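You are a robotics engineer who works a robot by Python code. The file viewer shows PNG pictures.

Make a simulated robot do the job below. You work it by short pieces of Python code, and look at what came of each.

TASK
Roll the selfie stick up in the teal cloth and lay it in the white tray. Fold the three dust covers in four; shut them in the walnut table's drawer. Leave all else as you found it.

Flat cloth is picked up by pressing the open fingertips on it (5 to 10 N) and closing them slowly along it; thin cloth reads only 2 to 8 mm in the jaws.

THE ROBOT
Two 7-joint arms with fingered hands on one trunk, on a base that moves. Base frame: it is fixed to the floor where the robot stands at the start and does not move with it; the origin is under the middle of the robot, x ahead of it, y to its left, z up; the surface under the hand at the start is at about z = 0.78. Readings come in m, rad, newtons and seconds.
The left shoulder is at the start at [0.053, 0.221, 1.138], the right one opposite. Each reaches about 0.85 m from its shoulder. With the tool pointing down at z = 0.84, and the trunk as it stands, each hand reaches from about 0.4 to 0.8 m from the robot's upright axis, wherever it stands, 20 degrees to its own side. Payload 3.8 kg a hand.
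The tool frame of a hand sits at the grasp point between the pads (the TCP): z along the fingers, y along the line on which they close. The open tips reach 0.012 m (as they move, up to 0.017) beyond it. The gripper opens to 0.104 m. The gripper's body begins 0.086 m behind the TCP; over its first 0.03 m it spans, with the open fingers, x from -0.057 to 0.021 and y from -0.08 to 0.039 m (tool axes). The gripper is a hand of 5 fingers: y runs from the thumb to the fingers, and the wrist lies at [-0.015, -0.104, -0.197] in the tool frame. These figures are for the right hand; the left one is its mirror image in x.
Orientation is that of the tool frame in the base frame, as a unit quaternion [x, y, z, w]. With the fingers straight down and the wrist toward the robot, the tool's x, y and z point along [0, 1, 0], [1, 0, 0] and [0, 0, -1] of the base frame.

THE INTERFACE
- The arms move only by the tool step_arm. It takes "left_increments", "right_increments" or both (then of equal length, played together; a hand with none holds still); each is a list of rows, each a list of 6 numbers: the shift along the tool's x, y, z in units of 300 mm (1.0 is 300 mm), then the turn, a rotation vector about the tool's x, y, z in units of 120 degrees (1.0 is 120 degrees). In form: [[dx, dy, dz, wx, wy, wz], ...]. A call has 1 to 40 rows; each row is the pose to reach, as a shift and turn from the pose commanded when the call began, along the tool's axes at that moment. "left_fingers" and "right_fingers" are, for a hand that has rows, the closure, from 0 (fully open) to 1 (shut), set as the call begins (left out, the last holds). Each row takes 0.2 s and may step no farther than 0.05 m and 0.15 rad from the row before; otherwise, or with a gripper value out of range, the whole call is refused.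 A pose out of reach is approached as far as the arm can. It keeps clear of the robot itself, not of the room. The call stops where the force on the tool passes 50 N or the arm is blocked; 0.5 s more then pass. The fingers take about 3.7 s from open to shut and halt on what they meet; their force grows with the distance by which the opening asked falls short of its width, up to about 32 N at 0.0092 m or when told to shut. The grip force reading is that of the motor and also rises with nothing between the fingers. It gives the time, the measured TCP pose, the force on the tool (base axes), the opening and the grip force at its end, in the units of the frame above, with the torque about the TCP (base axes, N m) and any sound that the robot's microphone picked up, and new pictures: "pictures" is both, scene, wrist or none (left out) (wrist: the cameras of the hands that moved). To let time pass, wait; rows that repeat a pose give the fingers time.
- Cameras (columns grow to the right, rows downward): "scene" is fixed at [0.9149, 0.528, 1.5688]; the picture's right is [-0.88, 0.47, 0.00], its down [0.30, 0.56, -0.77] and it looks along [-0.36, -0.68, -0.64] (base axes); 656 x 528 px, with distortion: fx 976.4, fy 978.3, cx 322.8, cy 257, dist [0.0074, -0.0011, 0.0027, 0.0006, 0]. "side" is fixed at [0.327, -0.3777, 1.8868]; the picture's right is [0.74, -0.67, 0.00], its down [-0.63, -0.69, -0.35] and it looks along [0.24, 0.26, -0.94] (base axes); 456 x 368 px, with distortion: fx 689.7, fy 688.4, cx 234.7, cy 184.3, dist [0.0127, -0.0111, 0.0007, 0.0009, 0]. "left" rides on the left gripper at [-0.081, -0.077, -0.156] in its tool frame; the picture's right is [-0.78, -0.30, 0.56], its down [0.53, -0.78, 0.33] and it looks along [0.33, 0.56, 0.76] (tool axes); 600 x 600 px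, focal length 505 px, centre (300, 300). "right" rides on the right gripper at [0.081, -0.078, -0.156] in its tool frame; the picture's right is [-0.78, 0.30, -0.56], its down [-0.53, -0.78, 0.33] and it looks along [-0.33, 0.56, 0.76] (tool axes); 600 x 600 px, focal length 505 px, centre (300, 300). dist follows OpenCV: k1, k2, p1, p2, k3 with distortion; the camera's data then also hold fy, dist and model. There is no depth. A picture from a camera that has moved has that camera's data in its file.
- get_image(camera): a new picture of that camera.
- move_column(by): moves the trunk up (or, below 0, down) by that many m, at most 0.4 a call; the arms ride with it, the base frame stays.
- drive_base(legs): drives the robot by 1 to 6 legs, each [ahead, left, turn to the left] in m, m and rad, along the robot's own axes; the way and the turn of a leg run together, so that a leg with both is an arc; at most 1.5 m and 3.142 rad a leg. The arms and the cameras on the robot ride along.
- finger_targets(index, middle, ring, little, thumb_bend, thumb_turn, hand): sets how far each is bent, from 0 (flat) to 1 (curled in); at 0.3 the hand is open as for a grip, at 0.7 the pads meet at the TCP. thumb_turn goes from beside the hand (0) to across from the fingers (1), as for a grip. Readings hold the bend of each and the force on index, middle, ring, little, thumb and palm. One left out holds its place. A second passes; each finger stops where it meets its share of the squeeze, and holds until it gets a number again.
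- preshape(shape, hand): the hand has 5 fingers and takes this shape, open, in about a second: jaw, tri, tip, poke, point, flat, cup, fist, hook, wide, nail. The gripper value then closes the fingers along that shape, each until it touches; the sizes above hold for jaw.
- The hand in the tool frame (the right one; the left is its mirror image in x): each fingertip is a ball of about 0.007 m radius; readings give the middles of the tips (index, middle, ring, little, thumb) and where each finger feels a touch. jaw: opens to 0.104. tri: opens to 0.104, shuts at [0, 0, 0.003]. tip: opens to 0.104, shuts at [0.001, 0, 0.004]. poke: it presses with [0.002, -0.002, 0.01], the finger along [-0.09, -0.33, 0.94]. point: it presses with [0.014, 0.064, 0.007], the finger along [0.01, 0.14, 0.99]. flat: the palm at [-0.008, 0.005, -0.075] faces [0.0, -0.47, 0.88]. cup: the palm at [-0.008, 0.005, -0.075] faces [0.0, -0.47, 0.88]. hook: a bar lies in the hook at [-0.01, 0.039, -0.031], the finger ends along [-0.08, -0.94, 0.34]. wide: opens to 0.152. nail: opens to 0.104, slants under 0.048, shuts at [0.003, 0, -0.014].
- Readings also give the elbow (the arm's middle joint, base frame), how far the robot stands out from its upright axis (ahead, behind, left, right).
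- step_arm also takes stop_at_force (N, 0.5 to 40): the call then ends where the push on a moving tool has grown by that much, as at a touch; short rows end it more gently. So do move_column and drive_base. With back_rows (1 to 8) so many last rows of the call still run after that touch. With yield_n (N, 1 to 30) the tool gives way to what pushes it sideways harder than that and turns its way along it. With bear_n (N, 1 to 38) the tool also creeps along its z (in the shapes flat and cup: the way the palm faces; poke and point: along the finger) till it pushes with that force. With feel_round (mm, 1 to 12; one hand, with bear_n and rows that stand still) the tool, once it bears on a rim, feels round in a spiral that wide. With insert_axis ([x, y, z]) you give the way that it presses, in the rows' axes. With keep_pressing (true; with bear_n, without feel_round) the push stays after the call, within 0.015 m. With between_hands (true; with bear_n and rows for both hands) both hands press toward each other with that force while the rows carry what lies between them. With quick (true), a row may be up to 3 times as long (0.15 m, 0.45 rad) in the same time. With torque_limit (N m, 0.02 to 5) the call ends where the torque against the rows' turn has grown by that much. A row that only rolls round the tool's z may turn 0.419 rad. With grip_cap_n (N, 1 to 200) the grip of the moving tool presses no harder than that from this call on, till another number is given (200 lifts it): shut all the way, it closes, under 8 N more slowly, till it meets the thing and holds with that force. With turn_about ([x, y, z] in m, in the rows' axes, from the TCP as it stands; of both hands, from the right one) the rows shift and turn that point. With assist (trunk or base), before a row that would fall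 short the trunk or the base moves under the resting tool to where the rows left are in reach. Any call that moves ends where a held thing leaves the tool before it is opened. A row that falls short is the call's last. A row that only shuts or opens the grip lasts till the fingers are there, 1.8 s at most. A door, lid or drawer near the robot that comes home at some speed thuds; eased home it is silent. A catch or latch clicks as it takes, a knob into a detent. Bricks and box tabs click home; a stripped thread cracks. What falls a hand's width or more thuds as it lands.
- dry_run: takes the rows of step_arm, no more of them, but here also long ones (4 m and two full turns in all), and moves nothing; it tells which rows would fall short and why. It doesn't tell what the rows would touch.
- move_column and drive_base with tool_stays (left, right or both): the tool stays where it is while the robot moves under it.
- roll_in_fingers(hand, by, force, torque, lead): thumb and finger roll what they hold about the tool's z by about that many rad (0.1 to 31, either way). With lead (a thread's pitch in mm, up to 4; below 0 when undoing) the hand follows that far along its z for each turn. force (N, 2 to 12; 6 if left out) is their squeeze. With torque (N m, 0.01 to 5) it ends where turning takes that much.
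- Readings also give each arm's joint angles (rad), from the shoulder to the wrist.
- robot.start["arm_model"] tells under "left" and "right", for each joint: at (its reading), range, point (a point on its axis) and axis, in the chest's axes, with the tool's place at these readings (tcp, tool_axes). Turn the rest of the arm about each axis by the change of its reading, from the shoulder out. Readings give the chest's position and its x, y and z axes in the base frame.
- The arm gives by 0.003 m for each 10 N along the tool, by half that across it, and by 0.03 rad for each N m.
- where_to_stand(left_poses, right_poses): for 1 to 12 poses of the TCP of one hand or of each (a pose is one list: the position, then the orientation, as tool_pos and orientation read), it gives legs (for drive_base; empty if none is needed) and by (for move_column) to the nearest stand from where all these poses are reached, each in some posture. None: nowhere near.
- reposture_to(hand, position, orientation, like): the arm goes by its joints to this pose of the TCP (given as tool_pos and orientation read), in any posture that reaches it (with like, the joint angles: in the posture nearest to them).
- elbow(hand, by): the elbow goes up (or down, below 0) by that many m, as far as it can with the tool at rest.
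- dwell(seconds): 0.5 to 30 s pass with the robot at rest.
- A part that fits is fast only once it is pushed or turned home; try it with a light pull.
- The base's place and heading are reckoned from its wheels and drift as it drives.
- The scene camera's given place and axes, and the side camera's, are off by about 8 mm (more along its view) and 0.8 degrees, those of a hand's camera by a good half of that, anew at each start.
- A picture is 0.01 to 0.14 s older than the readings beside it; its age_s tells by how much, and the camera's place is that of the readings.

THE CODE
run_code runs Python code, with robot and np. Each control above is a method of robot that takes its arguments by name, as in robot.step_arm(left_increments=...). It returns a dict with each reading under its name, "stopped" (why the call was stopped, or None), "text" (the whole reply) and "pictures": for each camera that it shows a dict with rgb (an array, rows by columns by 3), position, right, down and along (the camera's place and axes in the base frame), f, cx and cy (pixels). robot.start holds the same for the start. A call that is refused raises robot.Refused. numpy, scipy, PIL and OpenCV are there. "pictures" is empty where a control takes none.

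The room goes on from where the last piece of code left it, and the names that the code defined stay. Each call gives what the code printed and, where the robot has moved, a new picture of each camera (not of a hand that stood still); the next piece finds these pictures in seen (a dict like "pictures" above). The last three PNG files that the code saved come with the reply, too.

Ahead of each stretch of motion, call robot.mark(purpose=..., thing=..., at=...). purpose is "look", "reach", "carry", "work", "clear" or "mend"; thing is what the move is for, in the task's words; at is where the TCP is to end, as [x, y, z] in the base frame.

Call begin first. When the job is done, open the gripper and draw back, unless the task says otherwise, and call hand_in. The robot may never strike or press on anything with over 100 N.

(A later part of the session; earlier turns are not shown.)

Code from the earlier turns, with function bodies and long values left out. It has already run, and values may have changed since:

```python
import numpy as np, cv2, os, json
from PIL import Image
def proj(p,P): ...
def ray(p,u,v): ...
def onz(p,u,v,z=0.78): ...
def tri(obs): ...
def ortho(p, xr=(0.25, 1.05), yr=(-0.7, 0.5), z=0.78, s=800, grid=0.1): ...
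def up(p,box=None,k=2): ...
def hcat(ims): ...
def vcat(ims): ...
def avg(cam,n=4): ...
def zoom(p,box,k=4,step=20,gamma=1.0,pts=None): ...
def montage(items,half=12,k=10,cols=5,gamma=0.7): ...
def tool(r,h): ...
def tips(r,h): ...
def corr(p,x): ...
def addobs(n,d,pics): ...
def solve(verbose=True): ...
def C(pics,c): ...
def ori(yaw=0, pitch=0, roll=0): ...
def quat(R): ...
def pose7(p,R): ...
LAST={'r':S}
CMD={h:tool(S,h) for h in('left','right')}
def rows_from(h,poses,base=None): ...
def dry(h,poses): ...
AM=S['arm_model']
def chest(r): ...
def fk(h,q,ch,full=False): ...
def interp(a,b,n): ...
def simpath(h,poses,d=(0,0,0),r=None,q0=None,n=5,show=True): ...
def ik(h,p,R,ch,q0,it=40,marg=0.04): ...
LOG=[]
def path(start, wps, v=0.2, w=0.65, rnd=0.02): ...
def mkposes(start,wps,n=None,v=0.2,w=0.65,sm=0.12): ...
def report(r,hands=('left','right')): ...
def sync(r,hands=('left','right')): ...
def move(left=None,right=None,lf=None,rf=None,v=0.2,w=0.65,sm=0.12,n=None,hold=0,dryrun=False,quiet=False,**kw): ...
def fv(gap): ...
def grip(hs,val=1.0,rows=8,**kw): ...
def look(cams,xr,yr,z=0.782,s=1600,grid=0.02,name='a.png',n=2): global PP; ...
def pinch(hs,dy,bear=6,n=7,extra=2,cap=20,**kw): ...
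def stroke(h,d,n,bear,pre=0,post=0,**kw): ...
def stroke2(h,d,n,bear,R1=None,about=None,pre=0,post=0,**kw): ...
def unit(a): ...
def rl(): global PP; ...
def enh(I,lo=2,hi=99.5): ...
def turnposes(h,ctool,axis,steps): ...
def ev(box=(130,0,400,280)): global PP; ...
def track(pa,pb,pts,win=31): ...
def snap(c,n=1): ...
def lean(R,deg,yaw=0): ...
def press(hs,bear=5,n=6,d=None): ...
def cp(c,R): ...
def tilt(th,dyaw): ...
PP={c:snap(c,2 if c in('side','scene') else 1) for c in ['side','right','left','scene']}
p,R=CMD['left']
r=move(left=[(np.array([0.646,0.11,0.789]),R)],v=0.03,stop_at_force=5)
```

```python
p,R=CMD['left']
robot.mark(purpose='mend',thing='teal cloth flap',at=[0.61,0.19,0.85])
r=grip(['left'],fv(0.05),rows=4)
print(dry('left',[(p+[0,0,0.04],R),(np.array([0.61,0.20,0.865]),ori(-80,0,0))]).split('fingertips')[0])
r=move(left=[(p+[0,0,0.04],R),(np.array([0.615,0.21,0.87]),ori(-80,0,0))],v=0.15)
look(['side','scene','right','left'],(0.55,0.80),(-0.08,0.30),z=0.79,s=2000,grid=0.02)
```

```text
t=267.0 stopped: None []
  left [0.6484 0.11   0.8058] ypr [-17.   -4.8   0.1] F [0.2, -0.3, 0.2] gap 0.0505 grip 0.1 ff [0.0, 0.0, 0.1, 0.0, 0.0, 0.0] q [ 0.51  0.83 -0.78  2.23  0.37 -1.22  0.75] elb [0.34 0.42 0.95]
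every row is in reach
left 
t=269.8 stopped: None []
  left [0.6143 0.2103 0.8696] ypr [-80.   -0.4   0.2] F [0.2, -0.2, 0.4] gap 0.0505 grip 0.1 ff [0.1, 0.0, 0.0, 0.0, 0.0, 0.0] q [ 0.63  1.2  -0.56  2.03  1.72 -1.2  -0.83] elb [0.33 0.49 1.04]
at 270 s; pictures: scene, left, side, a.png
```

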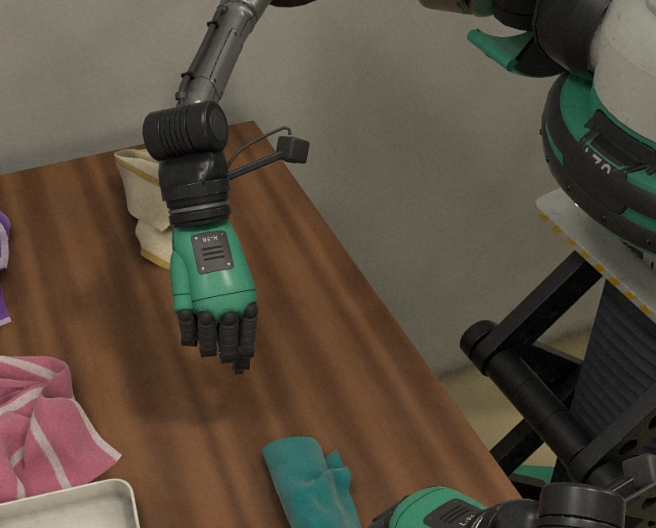

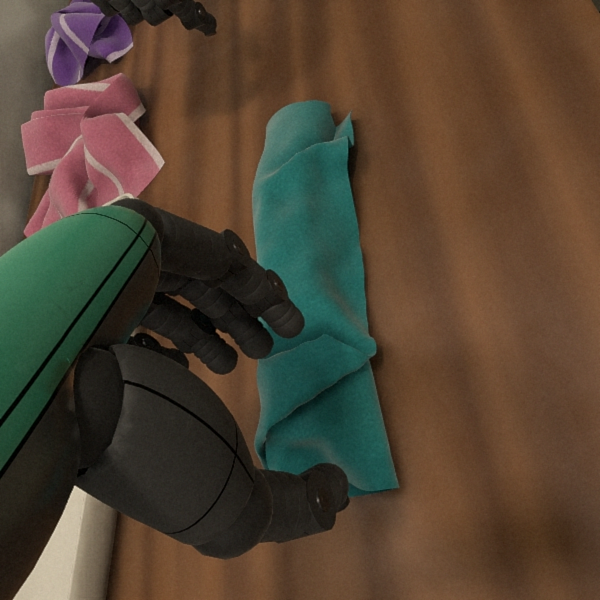

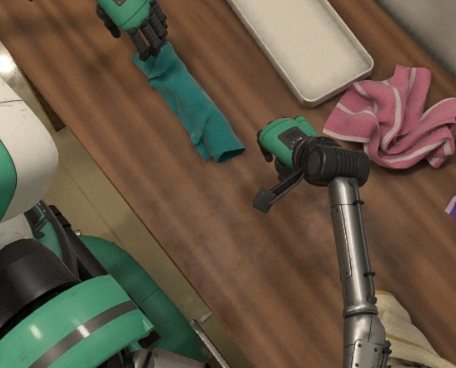

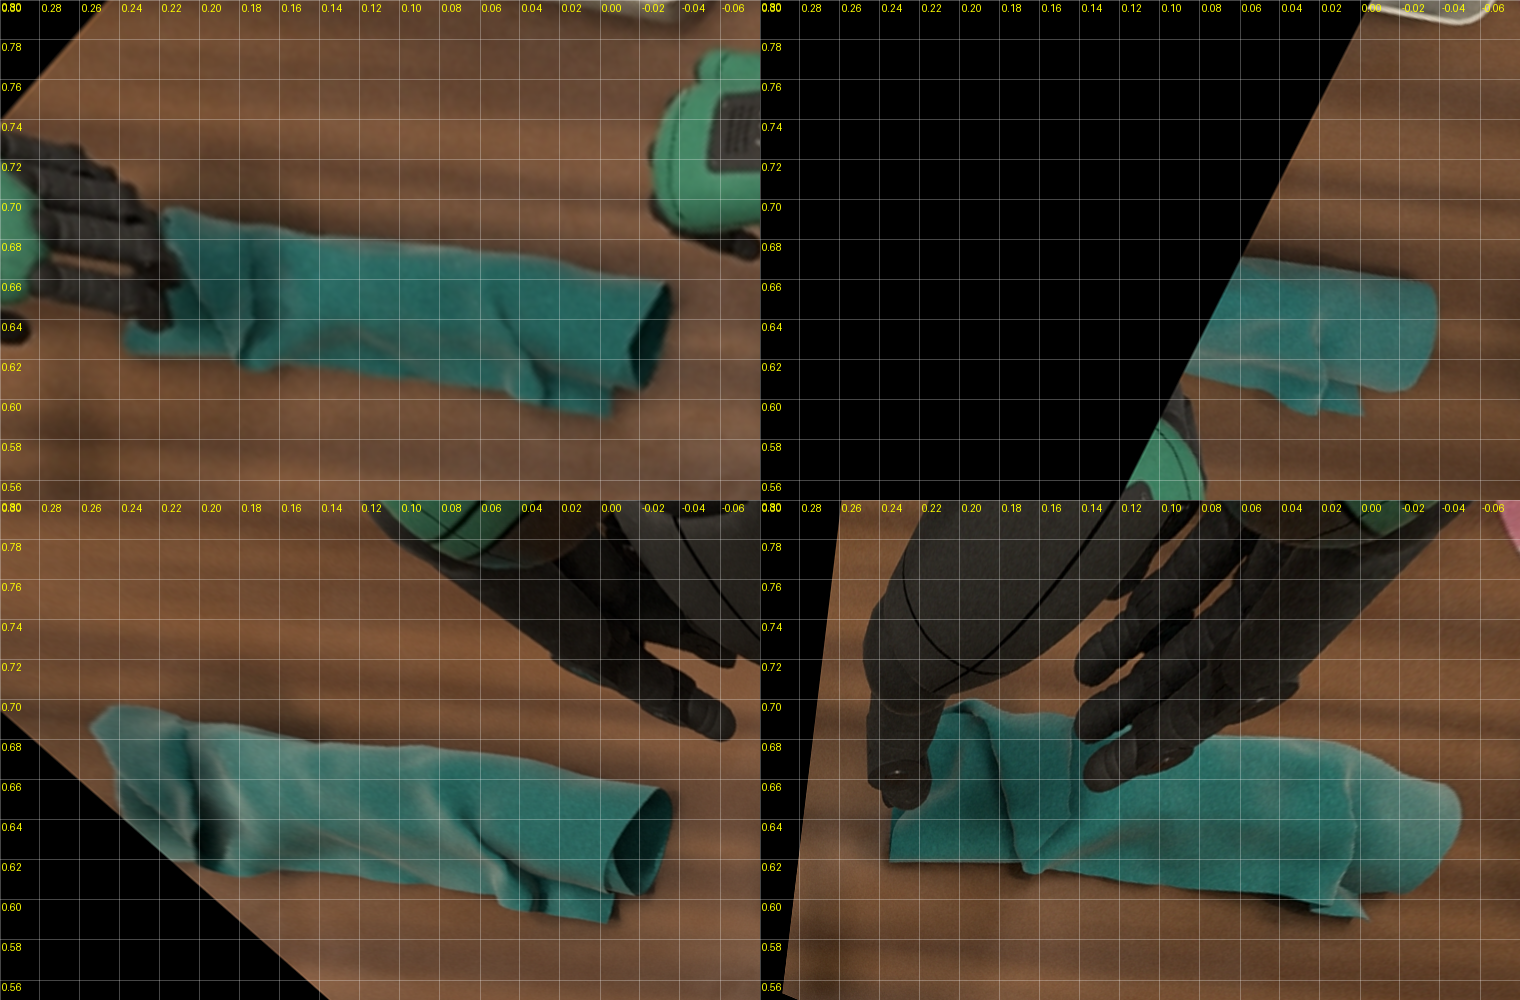

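```python
import re
for i,l in enumerate(LOG):
    if 'left_shape: flat' in l or 'left_shape: fingers' in l:
        g=lambda k: re.search(k+r': (.*)',l).group(1) if re.search(k+r': (.*)',l) else None
        print(i,g('clock'),g('left_shape'),g('left_tool_pos'),g('left_orientation'),g('left_ft_force'),g('left_moment'),g('left_bend'),'thumb',g('left_fingertips')[-28:],g('left_touch'), [x[:70] for x in l.split('\n') if x.startswith('stopped')])
R=ori(-6,-22,0); off=R@np.array([-0.0121,0.096,-0.0245])
ps=np.array([0.65,0.095,0.83])-off
print(ps,dry('left',[(ps+[0,0.03,0.06],ori(-30,-15,0)),(ps,R),(ps+[0,0,-0.025],R),(ps+[0.2,-0.02,-0.025],R)]).split('fingertips')[0])
```

```text
11 32.2 flat [0.5259, 0.157, 0.779] [0.727, 0.673, 0.092, 0.103] [0.1, -0.1, 0.0] [0.0, 0.01, 0.01] [0.0, 0.0, 0.0, 0.01, 0.7, 0.0] thumb  [-0.0396, 0.0559, -0.0471]] None []
12 33.8 flat [0.5289, 0.1568, 0.7609] [0.727, 0.673, 0.092, 0.103] [0.4, -0.1, 0.0] [0.0, 0.0, 0.02] [0.0, 0.0, 0.0, 0.01, 0.7, 0.0] thumb  [-0.0396, 0.0559, -0.0471]] None []
13 37.3 flat [0.5713, 0.1534, 0.7499] [0.726, 0.672, 0.1, 0.107] [-0.7, 0.4, 5.5] [0.1, -0.34, 0.02] [0.0, 0.0, 0.0, 0.0, 0.7, 0.0] thumb  [-0.0407, 0.0571, -0.0471]] None []
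14 41.4 flat [0.6595, 0.1458, 0.7441] [0.724, 0.666, 0.118, 0.136] [-1.1, 0.1, 6.0] [-0.25, -0.25, -0.05] [0.0, 0.0, 0.0, 0.0, 0.71, 0.0] thumb  [-0.0351, 0.0575, -0.0467]] [-, -, -, -, [-0.0353, 0.0516, -0.0426]] []
15 44.0 flat [0.5873, 0.1387, 0.7866] [0.634, 0.758, 0.121, 0.094] [0.3, 0.0, -0.3] [-0.01, 0.01, 0.01] [0.0, 0.0, 0.0, 0.0, 0.32, 0.0] thumb  [-0.0416, 0.0565, -0.0472]] None []
16 46.4 fingers [0.5953, 0.1315, 0.7575] [0.633, 0.757, 0.126, 0.103] [0.1, 0.0, 0.1] [-0.01, 0.02, 0.0] [0.0, 0.0, 0.0, 0.0, 0.03, 0.0] thumb [-0.1074, -0.0447, -0.0896]] None []
17 48.3 fingers [0.6166, 0.1358, 0.75] [0.632, 0.757, 0.129, 0.109] [0.2, -0.1, -0.2] [0.0, -0.01, 0.02] [0.0, 0.0, 0.0, 0.0, 0.03, 0.0] thumb [-0.1074, -0.0447, -0.0896]] None ['stopped in row 8 (left hand): the held thing left the tool; the comman']
18 52.0 fingers [0.6714, 0.1455, 0.7326] [0.631, 0.756, 0.138, 0.111] [-0.3, -0.4, 2.0] [0.14, -0.06, 0.07] [0.0, 0.0, 0.0, 0.0, 0.03, 0.0] thumb [-0.1074, -0.0447, -0.0896]] None []
19 52.8 fingers [0.6685, 0.1462, 0.7532] [0.633, 0.753, 0.138, 0.115] [0.3, 0.0, -0.2] [-0.02, 0.0, 0.01] [0.0, 0.0, 0.0, 0.0, 0.03, 0.0] thumb [-0.1074, -0.0447, -0.0896]] None ['stopped in row 3 (left hand): the held thing left the tool; the comman']
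20 54.6 fingers [0.6761, 0.1475, 0.7326] [0.634, 0.753, 0.137, 0.115] [0.3, -0.1, 0.1] [0.0, 0.03, 0.03] [0.0, 0.0, 0.0, 0.0, 0.03, 0.0] thumb [-0.1074, -0.0447, -0.0896]] None []
21 56.3 fingers [0.618, 0.1361, 0.7485] [0.633, 0.741, 0.172, 0.148] [0.3, -0.1, 0.0] [-0.01, 0.03, 0.03] [0.0, 0.0, 0.0, 0.0, 0.03, 0.0] thumb [-0.1074, -0.0447, -0.0896]] None []
22 57.9 fingers [0.6244, 0.1363, 0.7394] [0.632, 0.74, 0.176, 0.15] [-0.2, 0.3, 4.0] [0.13, -0.29, 0.07] [0.0, 0.0, 0.0, 0.0, 0.02, 0.0] thumb [-0.1074, -0.0447, -0.0896]] None []
23 62.9 fingers [0.6966, 0.1485, 0.7329] [0.634, 0.742, 0.169, 0.138] [-0.2, -0.2, 1.8] [0.09, -0.03, 0.06] [0.0, 0.0, 0.0, 0.0, 0.02, 0.0] thumb [-0.1074, -0.0447, -0.0896]] None ['stopped in row 20 (left hand): the held thing left the tool; the comma']
24 68.8 fingers [0.6066, 0.1441, 0.7317] [0.635, 0.74, 0.173, 0.14] [4.0, 0.1, 12.3] [0.33, 0.09, -0.05] [0.0, 0.0, 0.0, 0.0, 0.02, 0.0] thumb [-0.1067, -0.0439, -0.0903]] [[-0.011, 0.0458, -0.0579], -, -, [0.0518, 0.0523, -0.0531], -] []
25 69.8 fingers [0.6043, 0.146, 0.7711] [0.639, 0.743, 0.153, 0.128] [0.3, -0.1, -0.2] [-0.01, 0.01, 0.02] [0.0, 0.0, 0.0, 0.0, 0.02, 0.0] thumb [-0.1069, -0.0459, -0.0894]] None ['stopped in row 4 (left hand): the held thing left the tool; the comman']
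26 71.5 fingers [0.5995, 0.1575, 0.8624] [0.704, 0.703, -0.075, -0.076] [0.2, -0.2, 0.0] [0.03, 0.03, 0.0] [0.0, 0.0, 0.0, 0.0, 0.02, 0.0] thumb [-0.1069, -0.0459, -0.0894]] None []
74 238.2 flat [0.8433, 0.1267, 0.7763] [0.72, 0.666, 0.131, 0.144] [0.3, -0.1, 0.1] [0.0, 0.05, 0.03] [0.0, 0.0, 0.0, 0.0, 0.32, 0.0] thumb , [-0.0389, 0.0565, -0.047]] None []
75 240.2 flat [0.8479, 0.1261, 0.7519] [0.721, 0.664, 0.134, 0.147] [0.6, -0.1, 1.6] [-0.01, -0.09, 0.05] [0.0, 0.0, 0.0, 0.0, 0.7, 0.0] thumb  [-0.0403, 0.0575, -0.0469]] None ['stopped in row 6 (left hand): the force on the tool changed by as much']
76 242.9 flat [0.9038, 0.1212, 0.7487] [0.722, 0.663, 0.134, 0.147] [-1.1, -0.4, 4.3] [0.12, -0.31, 0.06] [0.0, 0.0, 0.0, 0.0, 0.32, 0.01] thumb  [-0.0406, 0.0558, -0.0473]] None []
77 244.7 flat [0.8601, 0.1707, 0.877] [0.791, 0.606, 0.049, 0.067] [0.2, -0.3, 0.1] [0.04, 0.04, 0.04] [0.0, 0.0, 0.0, 0.0, 0.32, 0.0] thumb , [-0.043, 0.0565, -0.0465]] None []
[0.5719 0.1154 0.7713] left hand would fall short: row 1, 2 (row 1: joint 4 at its end (1 is at the shoulder); short by 0.006 m and 0.052 rad; another posture of the arm reaches the last pose; with assist the robot looks for a place from which the rows are in reach)
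left
at 270 s; pictures: scene, side
```

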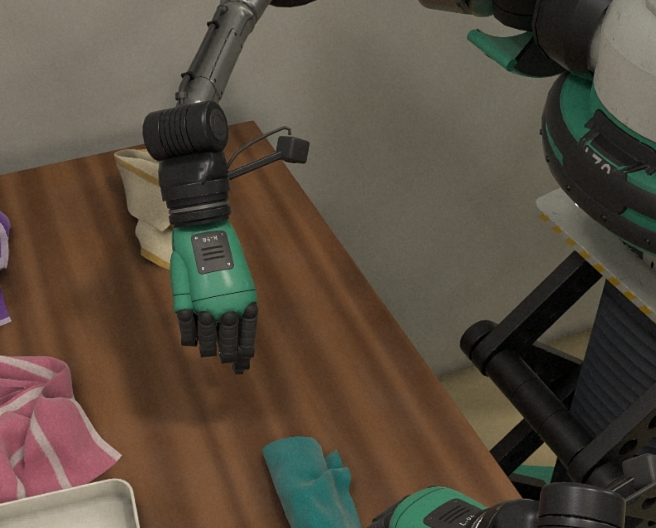

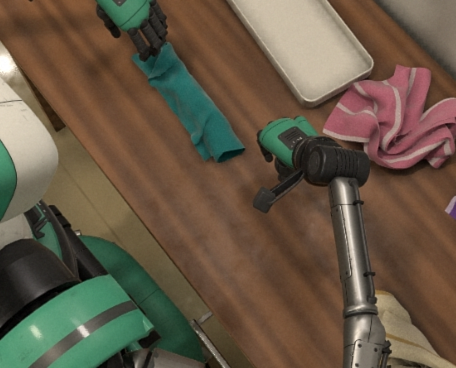

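```python
for yw in (-6,0):
    R=ori(yw,-21,0); off=R@np.array([0.0121,0.096,-0.0245])
    ps=np.array([0.65,0.12,0.835])-off
    print(ps,dry('right',[(ps+[0,-0.08,0.07],ori(30,-12,0)),(ps,R),(ps+[0,0,-0.025],R),(ps+[0.2,-0.02,-0.025],R)]).split('fingertips')[0])
    q=simpath('right',[(ps+[0,-0.08,0.07],ori(30,-12,0)),(ps,R),(ps+[0,0,-0.025],R),(ps+[0.2,-0.02,-0.025],R)])
print(AM['right']['range'])
def gam(I,g=0.7,k=1.25):
    a=np.asarray(I).astype(float)/255; return Image.fromarray((255*np.clip(a*k,0,1)**g).astype(np.uint8))
hcat([gam(Image.fromarray(PP['left']['rgb']).crop((220,80,440,520)).resize((550,1100),Image.BICUBIC)),gam(Image.fromarray(PP['right']['rgb']).crop((250,0,520,330)).resize((900,1100),Image.BICUBIC))]).save('a.png')
```

```text
[0.5683 0.1164 0.7777] every row is in reach
right 
   right [0.568 0.036 0.848] err 0.000 0.00 (max 0.000 0.00) q [ 1.14  0.66 -1.53  2.36  0.23 -1.32  1.2 ] elbow [ 0.46 -0.38  1.  ] wrist [ 0.45 -0.05  1.02]
   right [0.568 0.116 0.778] err 0.000 0.00 (max 0.000 0.00) q [ 0.74  0.06 -1.55  1.81 -0.44 -1.82  1.53] elbow [ 0.41 -0.21  0.89] wrist [0.4  0.12 0.92]
   right [0.568 0.116 0.753] err 0.000 0.00 (max 0.000 0.00) q [ 0.42  0.03 -1.34  1.75 -0.74 -1.62  1.35] elbow [ 0.33 -0.2   0.86] wrist [0.4  0.12 0.9 ]
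   right [0.768 0.096 0.753] err 0.000 0.00 (max 0.000 0.00) q [ 0.72 -0.07 -1.06  1.29 -0.48 -1.24  1.27] elbow [ 0.42 -0.18  0.9 ] wrist [0.6 0.1 0.9]
[0.5692 0.1079 0.7777] every row is in reach
right 
   right [0.569 0.028 0.848] err 0.000 0.00 (max 0.000 0.00) q [ 1.13  0.69 -1.52  2.38  0.24 -1.3   1.2 ] elbow [ 0.45 -0.39  1.  ] wrist [ 0.45 -0.06  1.02]
   right [0.569 0.108 0.778] err 0.000 0.00 (max 0.000 0.00) q [ 0.76  0.15 -1.57  1.9  -0.41 -1.74  1.49] elbow [ 0.42 -0.24  0.9 ] wrist [0.4  0.09 0.92]
   right [0.569 0.108 0.753] err 0.000 0.00 (max 0.000 0.00) q [ 0.49  0.13 -1.39  1.84 -0.64 -1.57  1.34] elbow [ 0.35 -0.23  0.86] wrist [0.4  0.09 0.9 ]
   right [0.769 0.088 0.753] err 0.000 0.00 (max 0.000 0.00) q [ 0.75  0.03 -1.11  1.37 -0.38 -1.17  1.22] elbow [ 0.42 -0.21  0.9 ] wrist [0.6  0.07 0.9 ]
[[-1.15192, 2.96706], [-0.40143, 2.56563], [-2.56563, 2.56563], [0.03491, 2.51327], [-2.86234, 2.86234], [-2.00713, 2.00713], [-3.00197, 3.00197]]
at 270 s; pictures: scene, side, a.png
```

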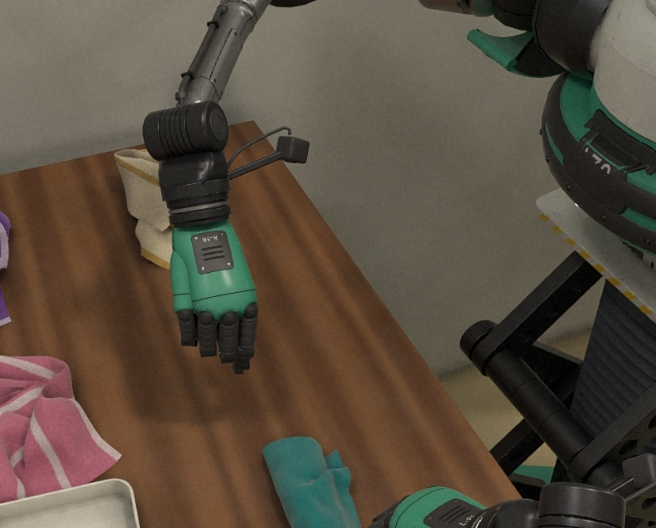

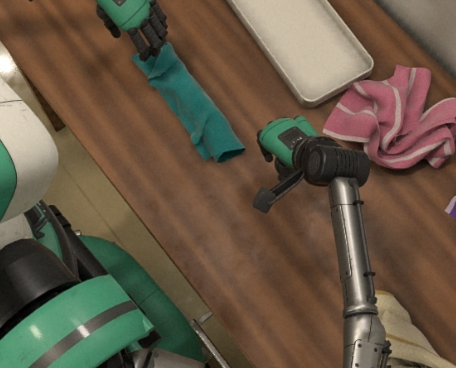

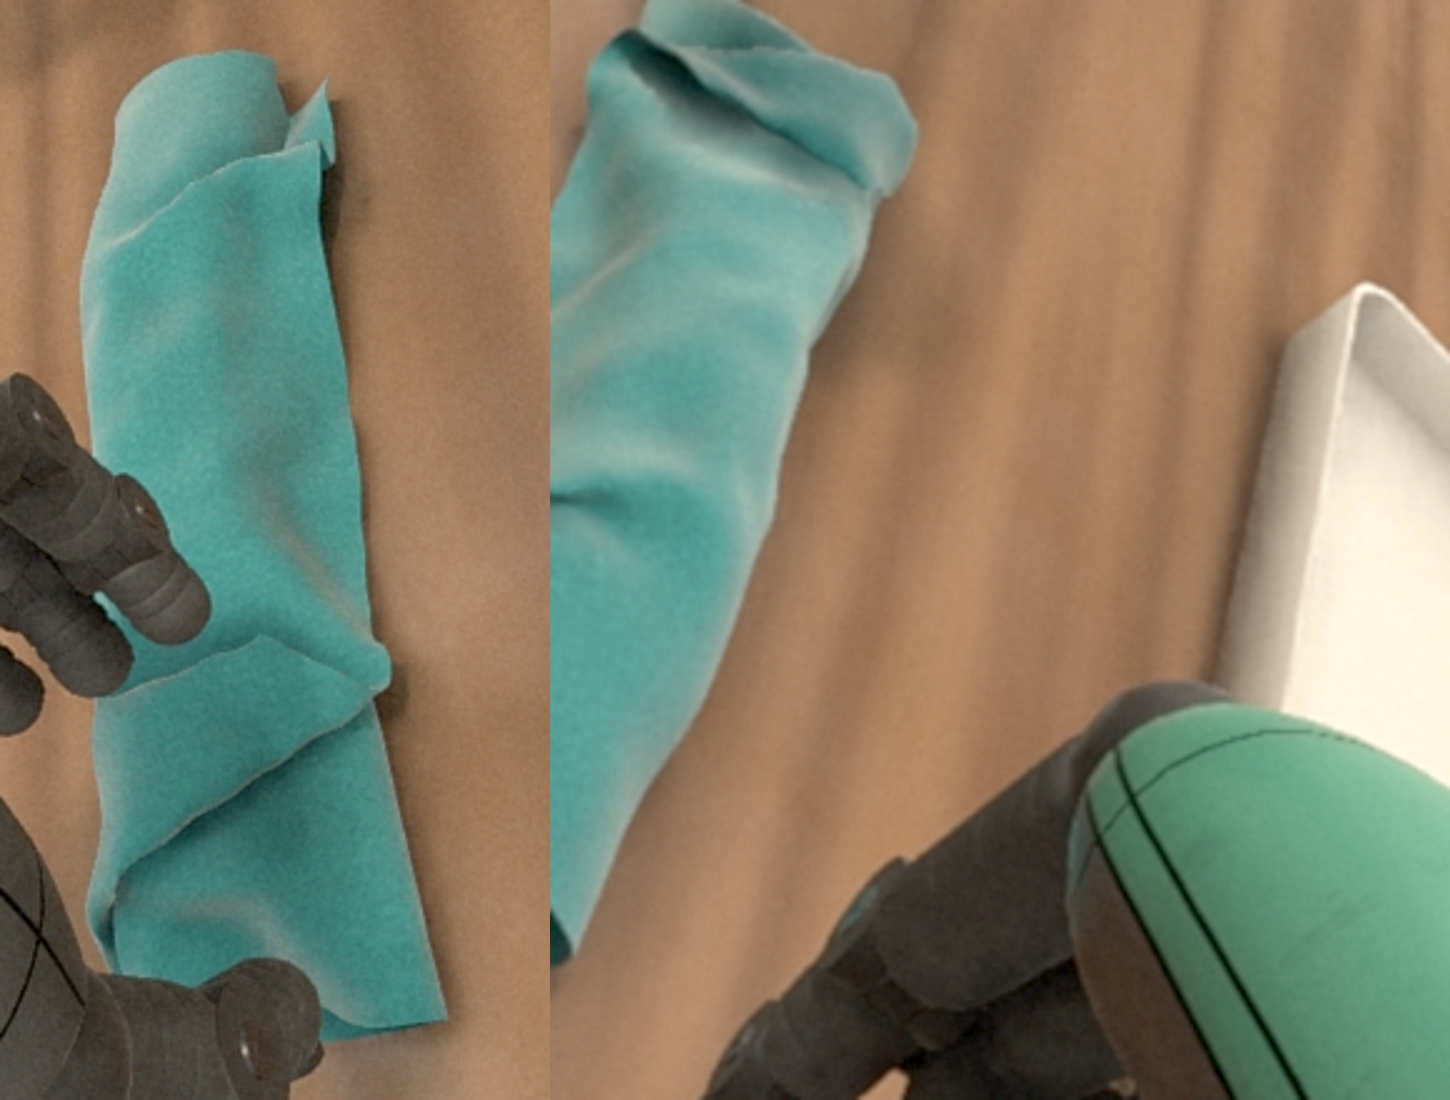

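```python
R=ori(-4,-21,0); off=R@np.array([0.0121,0.096,-0.0245])
ps=np.array([0.654,0.132,0.838])-off
robot.mark(purpose='mend',thing='teal cloth roll: roll it tight',at=[float(x) for x in ps])
r=robot.preshape(shape='flat',hand='right'); LAST['r']=r; print(r['stopped'])
r=move(right=[(ps+[0.01,-0.09,0.06],ori(30,-12,0)),(ps+[0,0,0.008],R),(ps,R)],left=[(np.array([0.70,0.35,0.86]),ori(-75,0,0))],v=0.18)
print(tips(r,'right'))
if r['stopped'] is None:
    r=move(right=[(ps+[0,0,-0.035],R)],v=0.04,stop_at_force=2.5); sync(r,['right'])
    print(tips(r,'right'),r['right_moment'],r.get('right_touch'))
look(['side','scene','right','left'],(0.58,0.83),(-0.08,0.30),z=0.79,s=2000,grid=0.02)
```

```text
None
t=273.9 stopped: None []
  left [0.699  0.3501 0.8592] ypr [-74.9  -0.3  -0. ] F [0.1, -0.3, 0.1] gap 0.0505 grip 0.1 ff [0.0, 0.0, 0.0, 0.0, 0.0, 0.1] q [ 0.79  1.11 -0.56  1.46  1.79 -1.4  -1.19] elb [0.36 0.48 1.04]
  right [0.5716 0.126  0.7809] ypr [ -4.4 -21.2   0.2] F [0.3, 0.1, 0.4] gap 0.096 grip 0.0 ff [0.0, 0.1, 0.0, 0.1, 0.1, 0.0] q [ 0.94  0.03 -1.69  1.8  -0.23 -1.85  1.68] elb [ 0.45 -0.2   0.93]
[[0.6528 0.1304 0.8388]
 [0.6628 0.1072 0.8367]
 [0.6504 0.0877 0.8341]
 [0.6253 0.0668 0.8419]
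 [0.6109 0.1631 0.8465]]
t=275.8 stopped: stopped in row 6 (right hand): the force on the tool changed by as much as was asked; the commanded pose now lies on the row's line, as far along as the tool got []
  right [0.5722 0.1264 0.7594] ypr [ -4.2 -21.4  -0. ] F [0.5, 0.0, 0.5] gap 0.096 grip 0.2 ff [0.0, 0.0, 0.0, 0.0, 0.0, 0.0] q [ 0.91  0.03 -1.71  1.74 -0.26 -1.8   1.7 ] elb [ 0.45 -0.2   0.92]
[[0.6532 0.1312 0.8175]
 [0.6633 0.108  0.8155]
 [0.6517 0.0885 0.8153]
 [0.6259 0.0675 0.8207]
 [0.6112 0.1638 0.825 ]] [-0.01, 0.04, 0.0] None
at 276 s; pictures: scene, right, left, side, a.png
```

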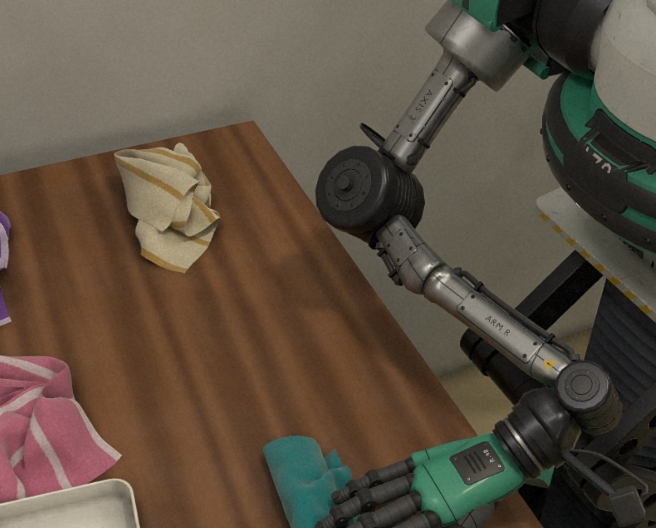

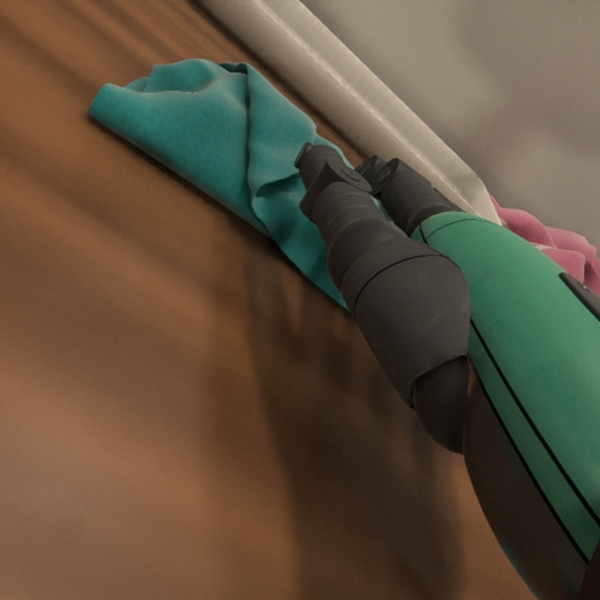

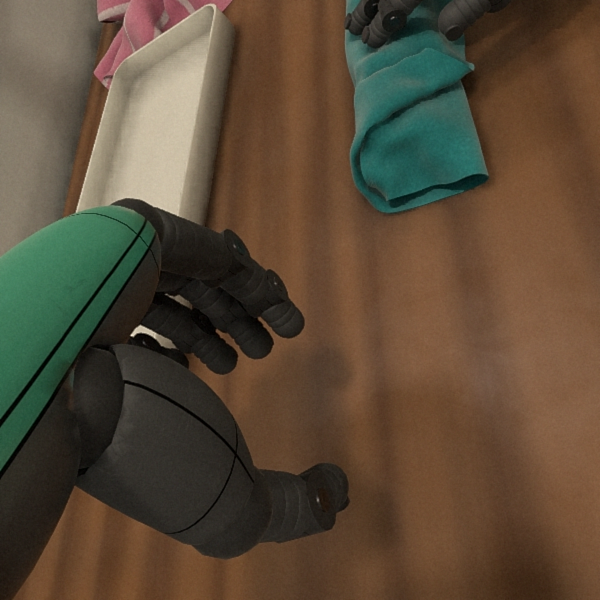

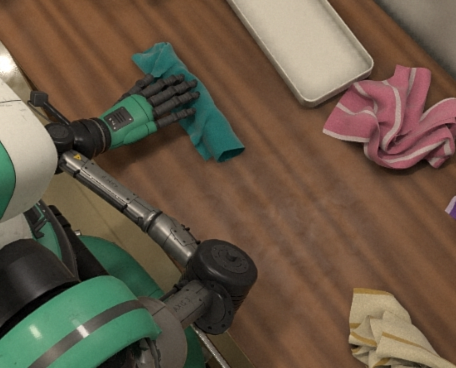

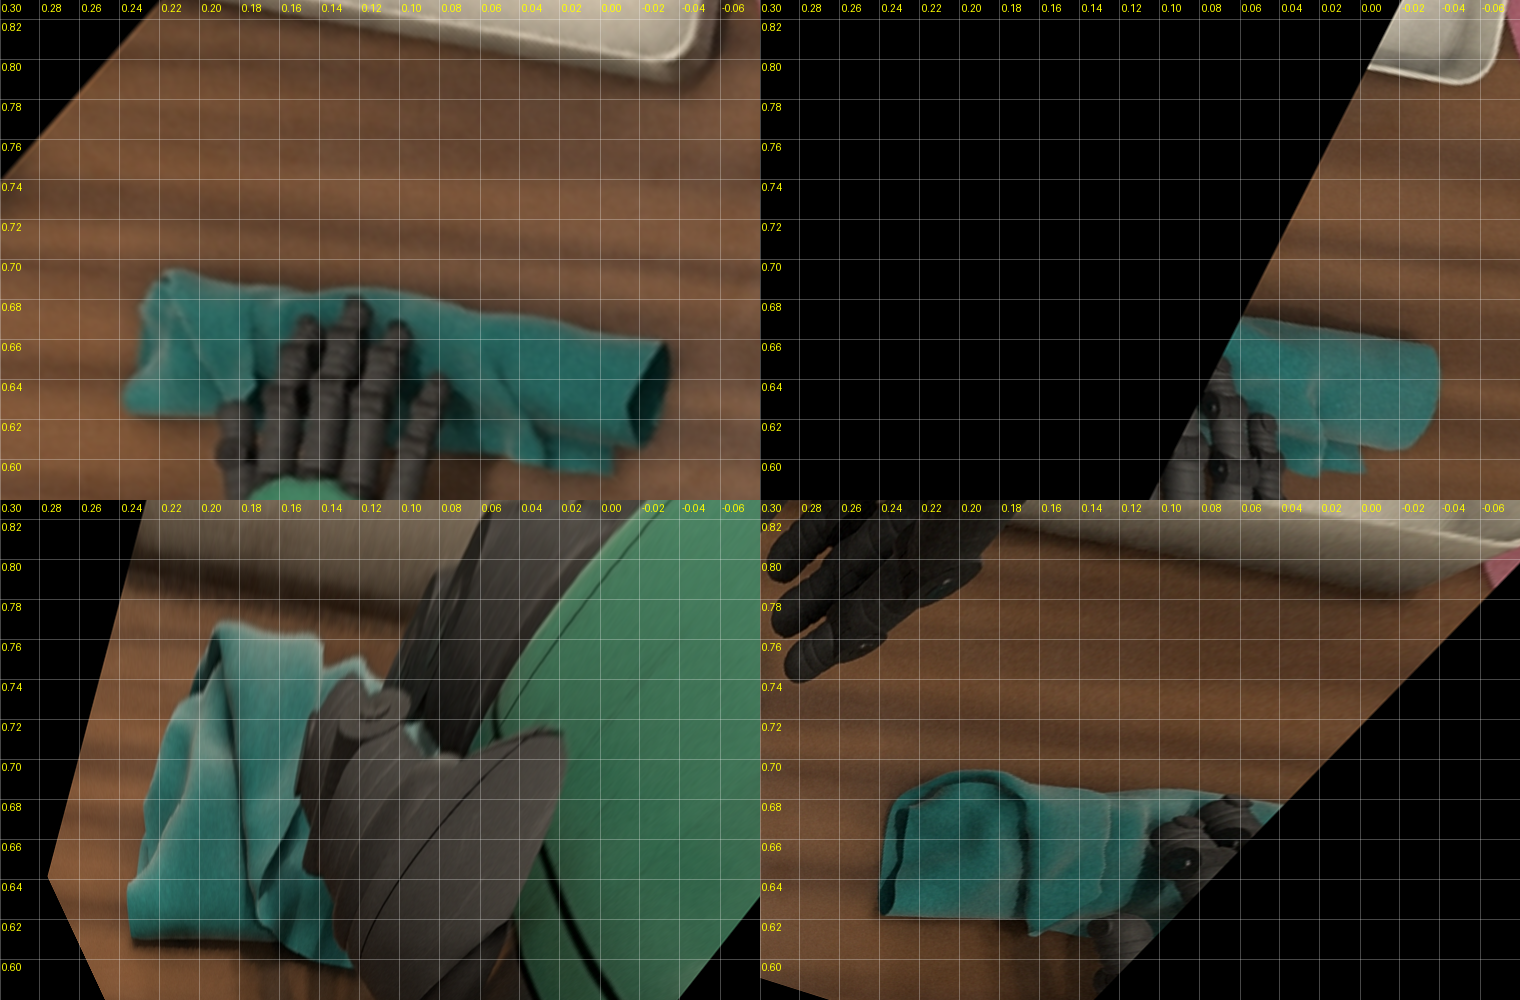

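```python
r=stroke2('right',np.r_[0.10*unit(-6)[:2],0],14,4,pre=3,post=0)
look(['side','scene','right','left'],(0.58,0.83),(-0.08,0.30),z=0.79,s=2000,grid=0.02)
```

```text
t=279.9 stopped: None []
  right [0.6702 0.1165 0.7504] ypr [ -4.4 -21.7   0.7] F [-0.6, -0.6, 6.6] gap 0.0 grip 0.0 ff [0.1, 0.1, 0.1, 0.0, 0.1, 0.0] q [ 0.96  0.07 -1.59  1.55 -0.21 -1.55  1.65] elb [ 0.46 -0.21  0.94]
None [0.26, -0.15, 0.06] 
 [[0.7513 0.1216 0.8088]
 [0.76   0.0993 0.8084]
 [0.7483 0.0773 0.8047]
 [0.7235 0.057  0.8114]
 [0.7081 0.1542 0.8146]]
at 280 s; pictures: scene, right, side, a.png
```

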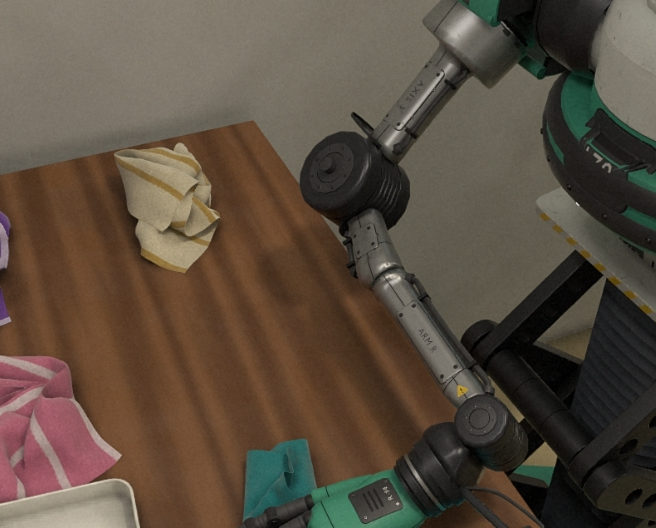

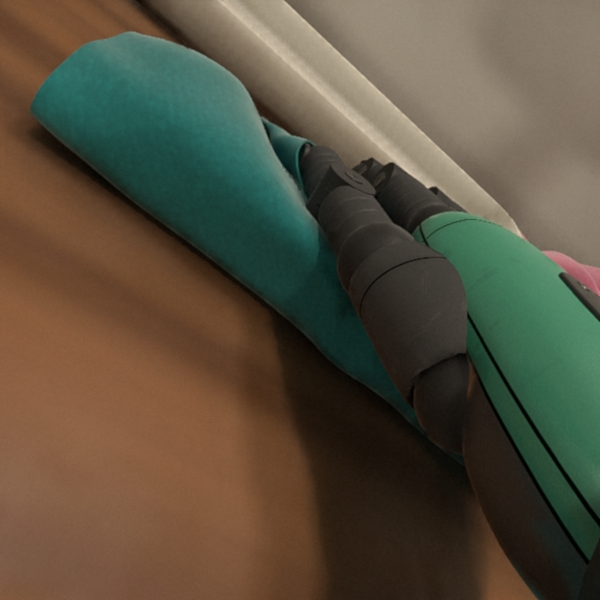

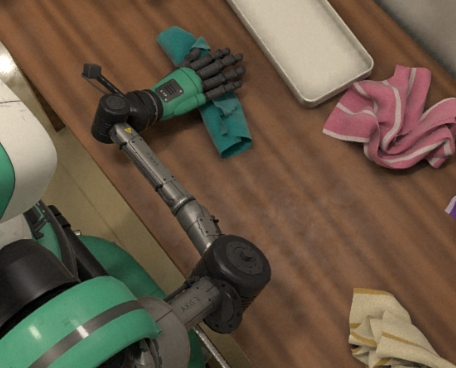

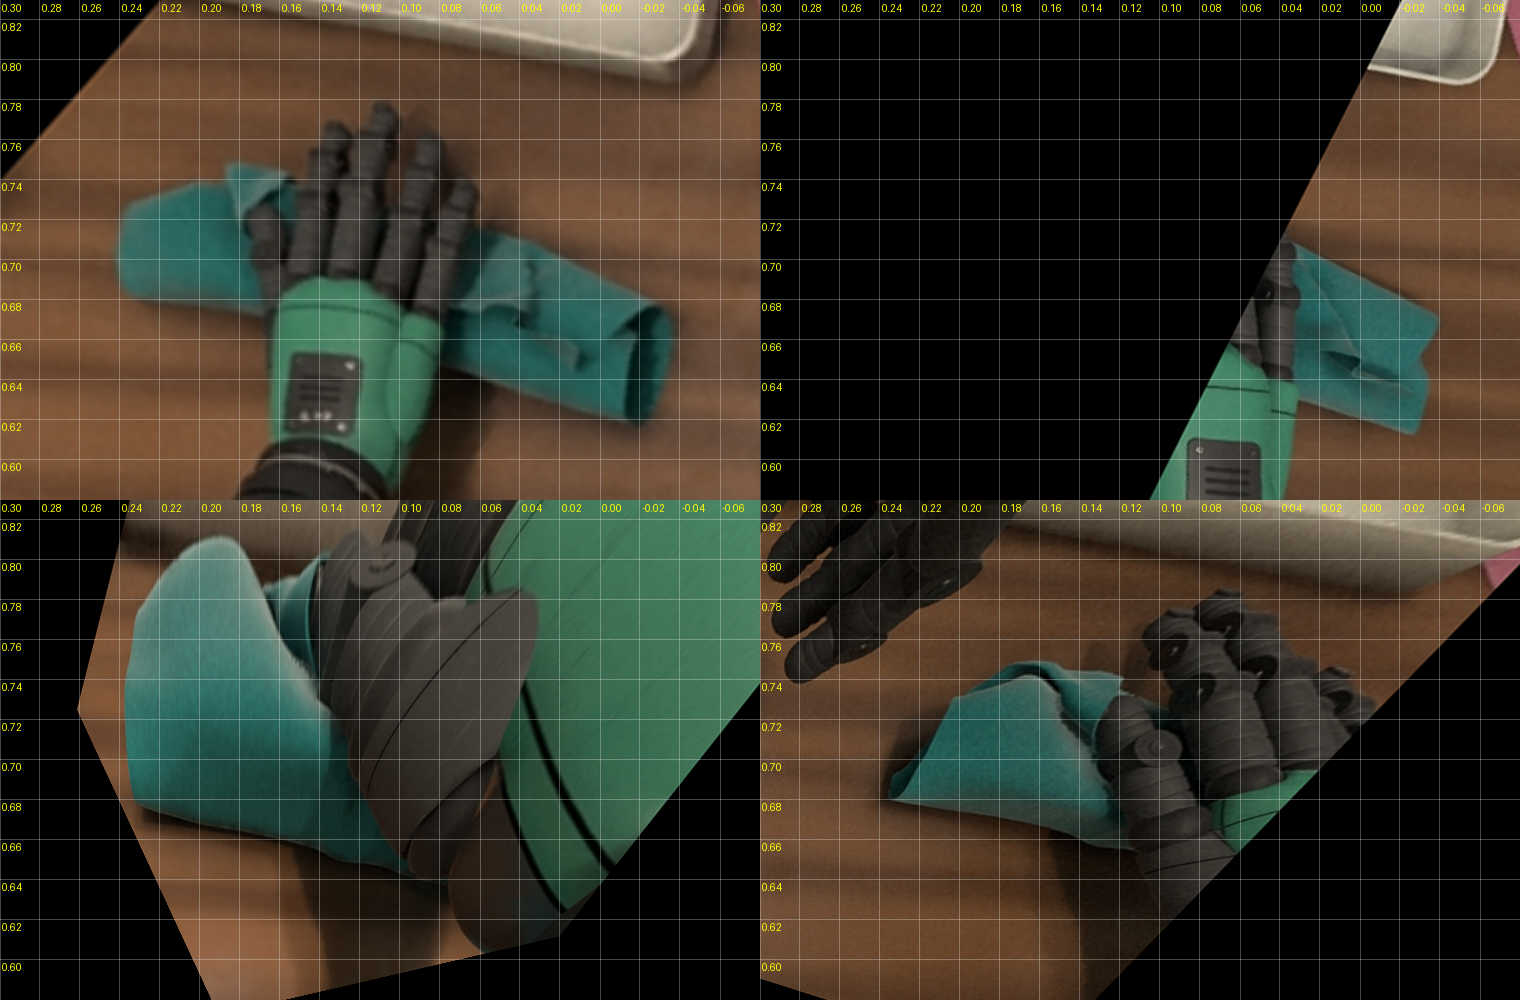

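```python
p,R=CMD['right']
r=move(right=[(p+[0,0,0.035],R),(np.array([0.605,0.085,0.795]),ori(-8,-19,0))],v=0.15)
print(tips(r,'right'))
look(['side','scene','right','left'],(0.58,0.83),(-0.08,0.30),z=0.79,s=2000,grid=0.02)
hcat([gam(Image.fromarray(PP['left']['rgb']).crop((240,0,480,240)).resize((800,800),Image.BICUBIC)),gam(Image.fromarray(PP['side']['rgb']).crop((140,10,290,170)).resize((750,800),Image.BICUBIC))]).save('b.png')
```

```text
t=281.7 stopped: None []
  right [0.6047 0.0845 0.7927] ypr [ -7.7 -18.3  -0.7] F [0.3, 0.5, 0.0] gap 0.0 grip 0.1 ff [0.1, 0.1, 0.0, 0.0, 0.0, 0.1] q [ 0.93  0.15 -1.56  1.87 -0.18 -1.84  1.6 ] elb [ 0.46 -0.23  0.93]
[[0.6893 0.0851 0.846 ]
 [0.6966 0.0623 0.8456]
 [0.6834 0.0404 0.8419]
 [0.6577 0.0225 0.8515]
 [0.6491 0.1193 0.854 ]]
at 282 s; pictures: scene, right, side, a.png, b.png
```

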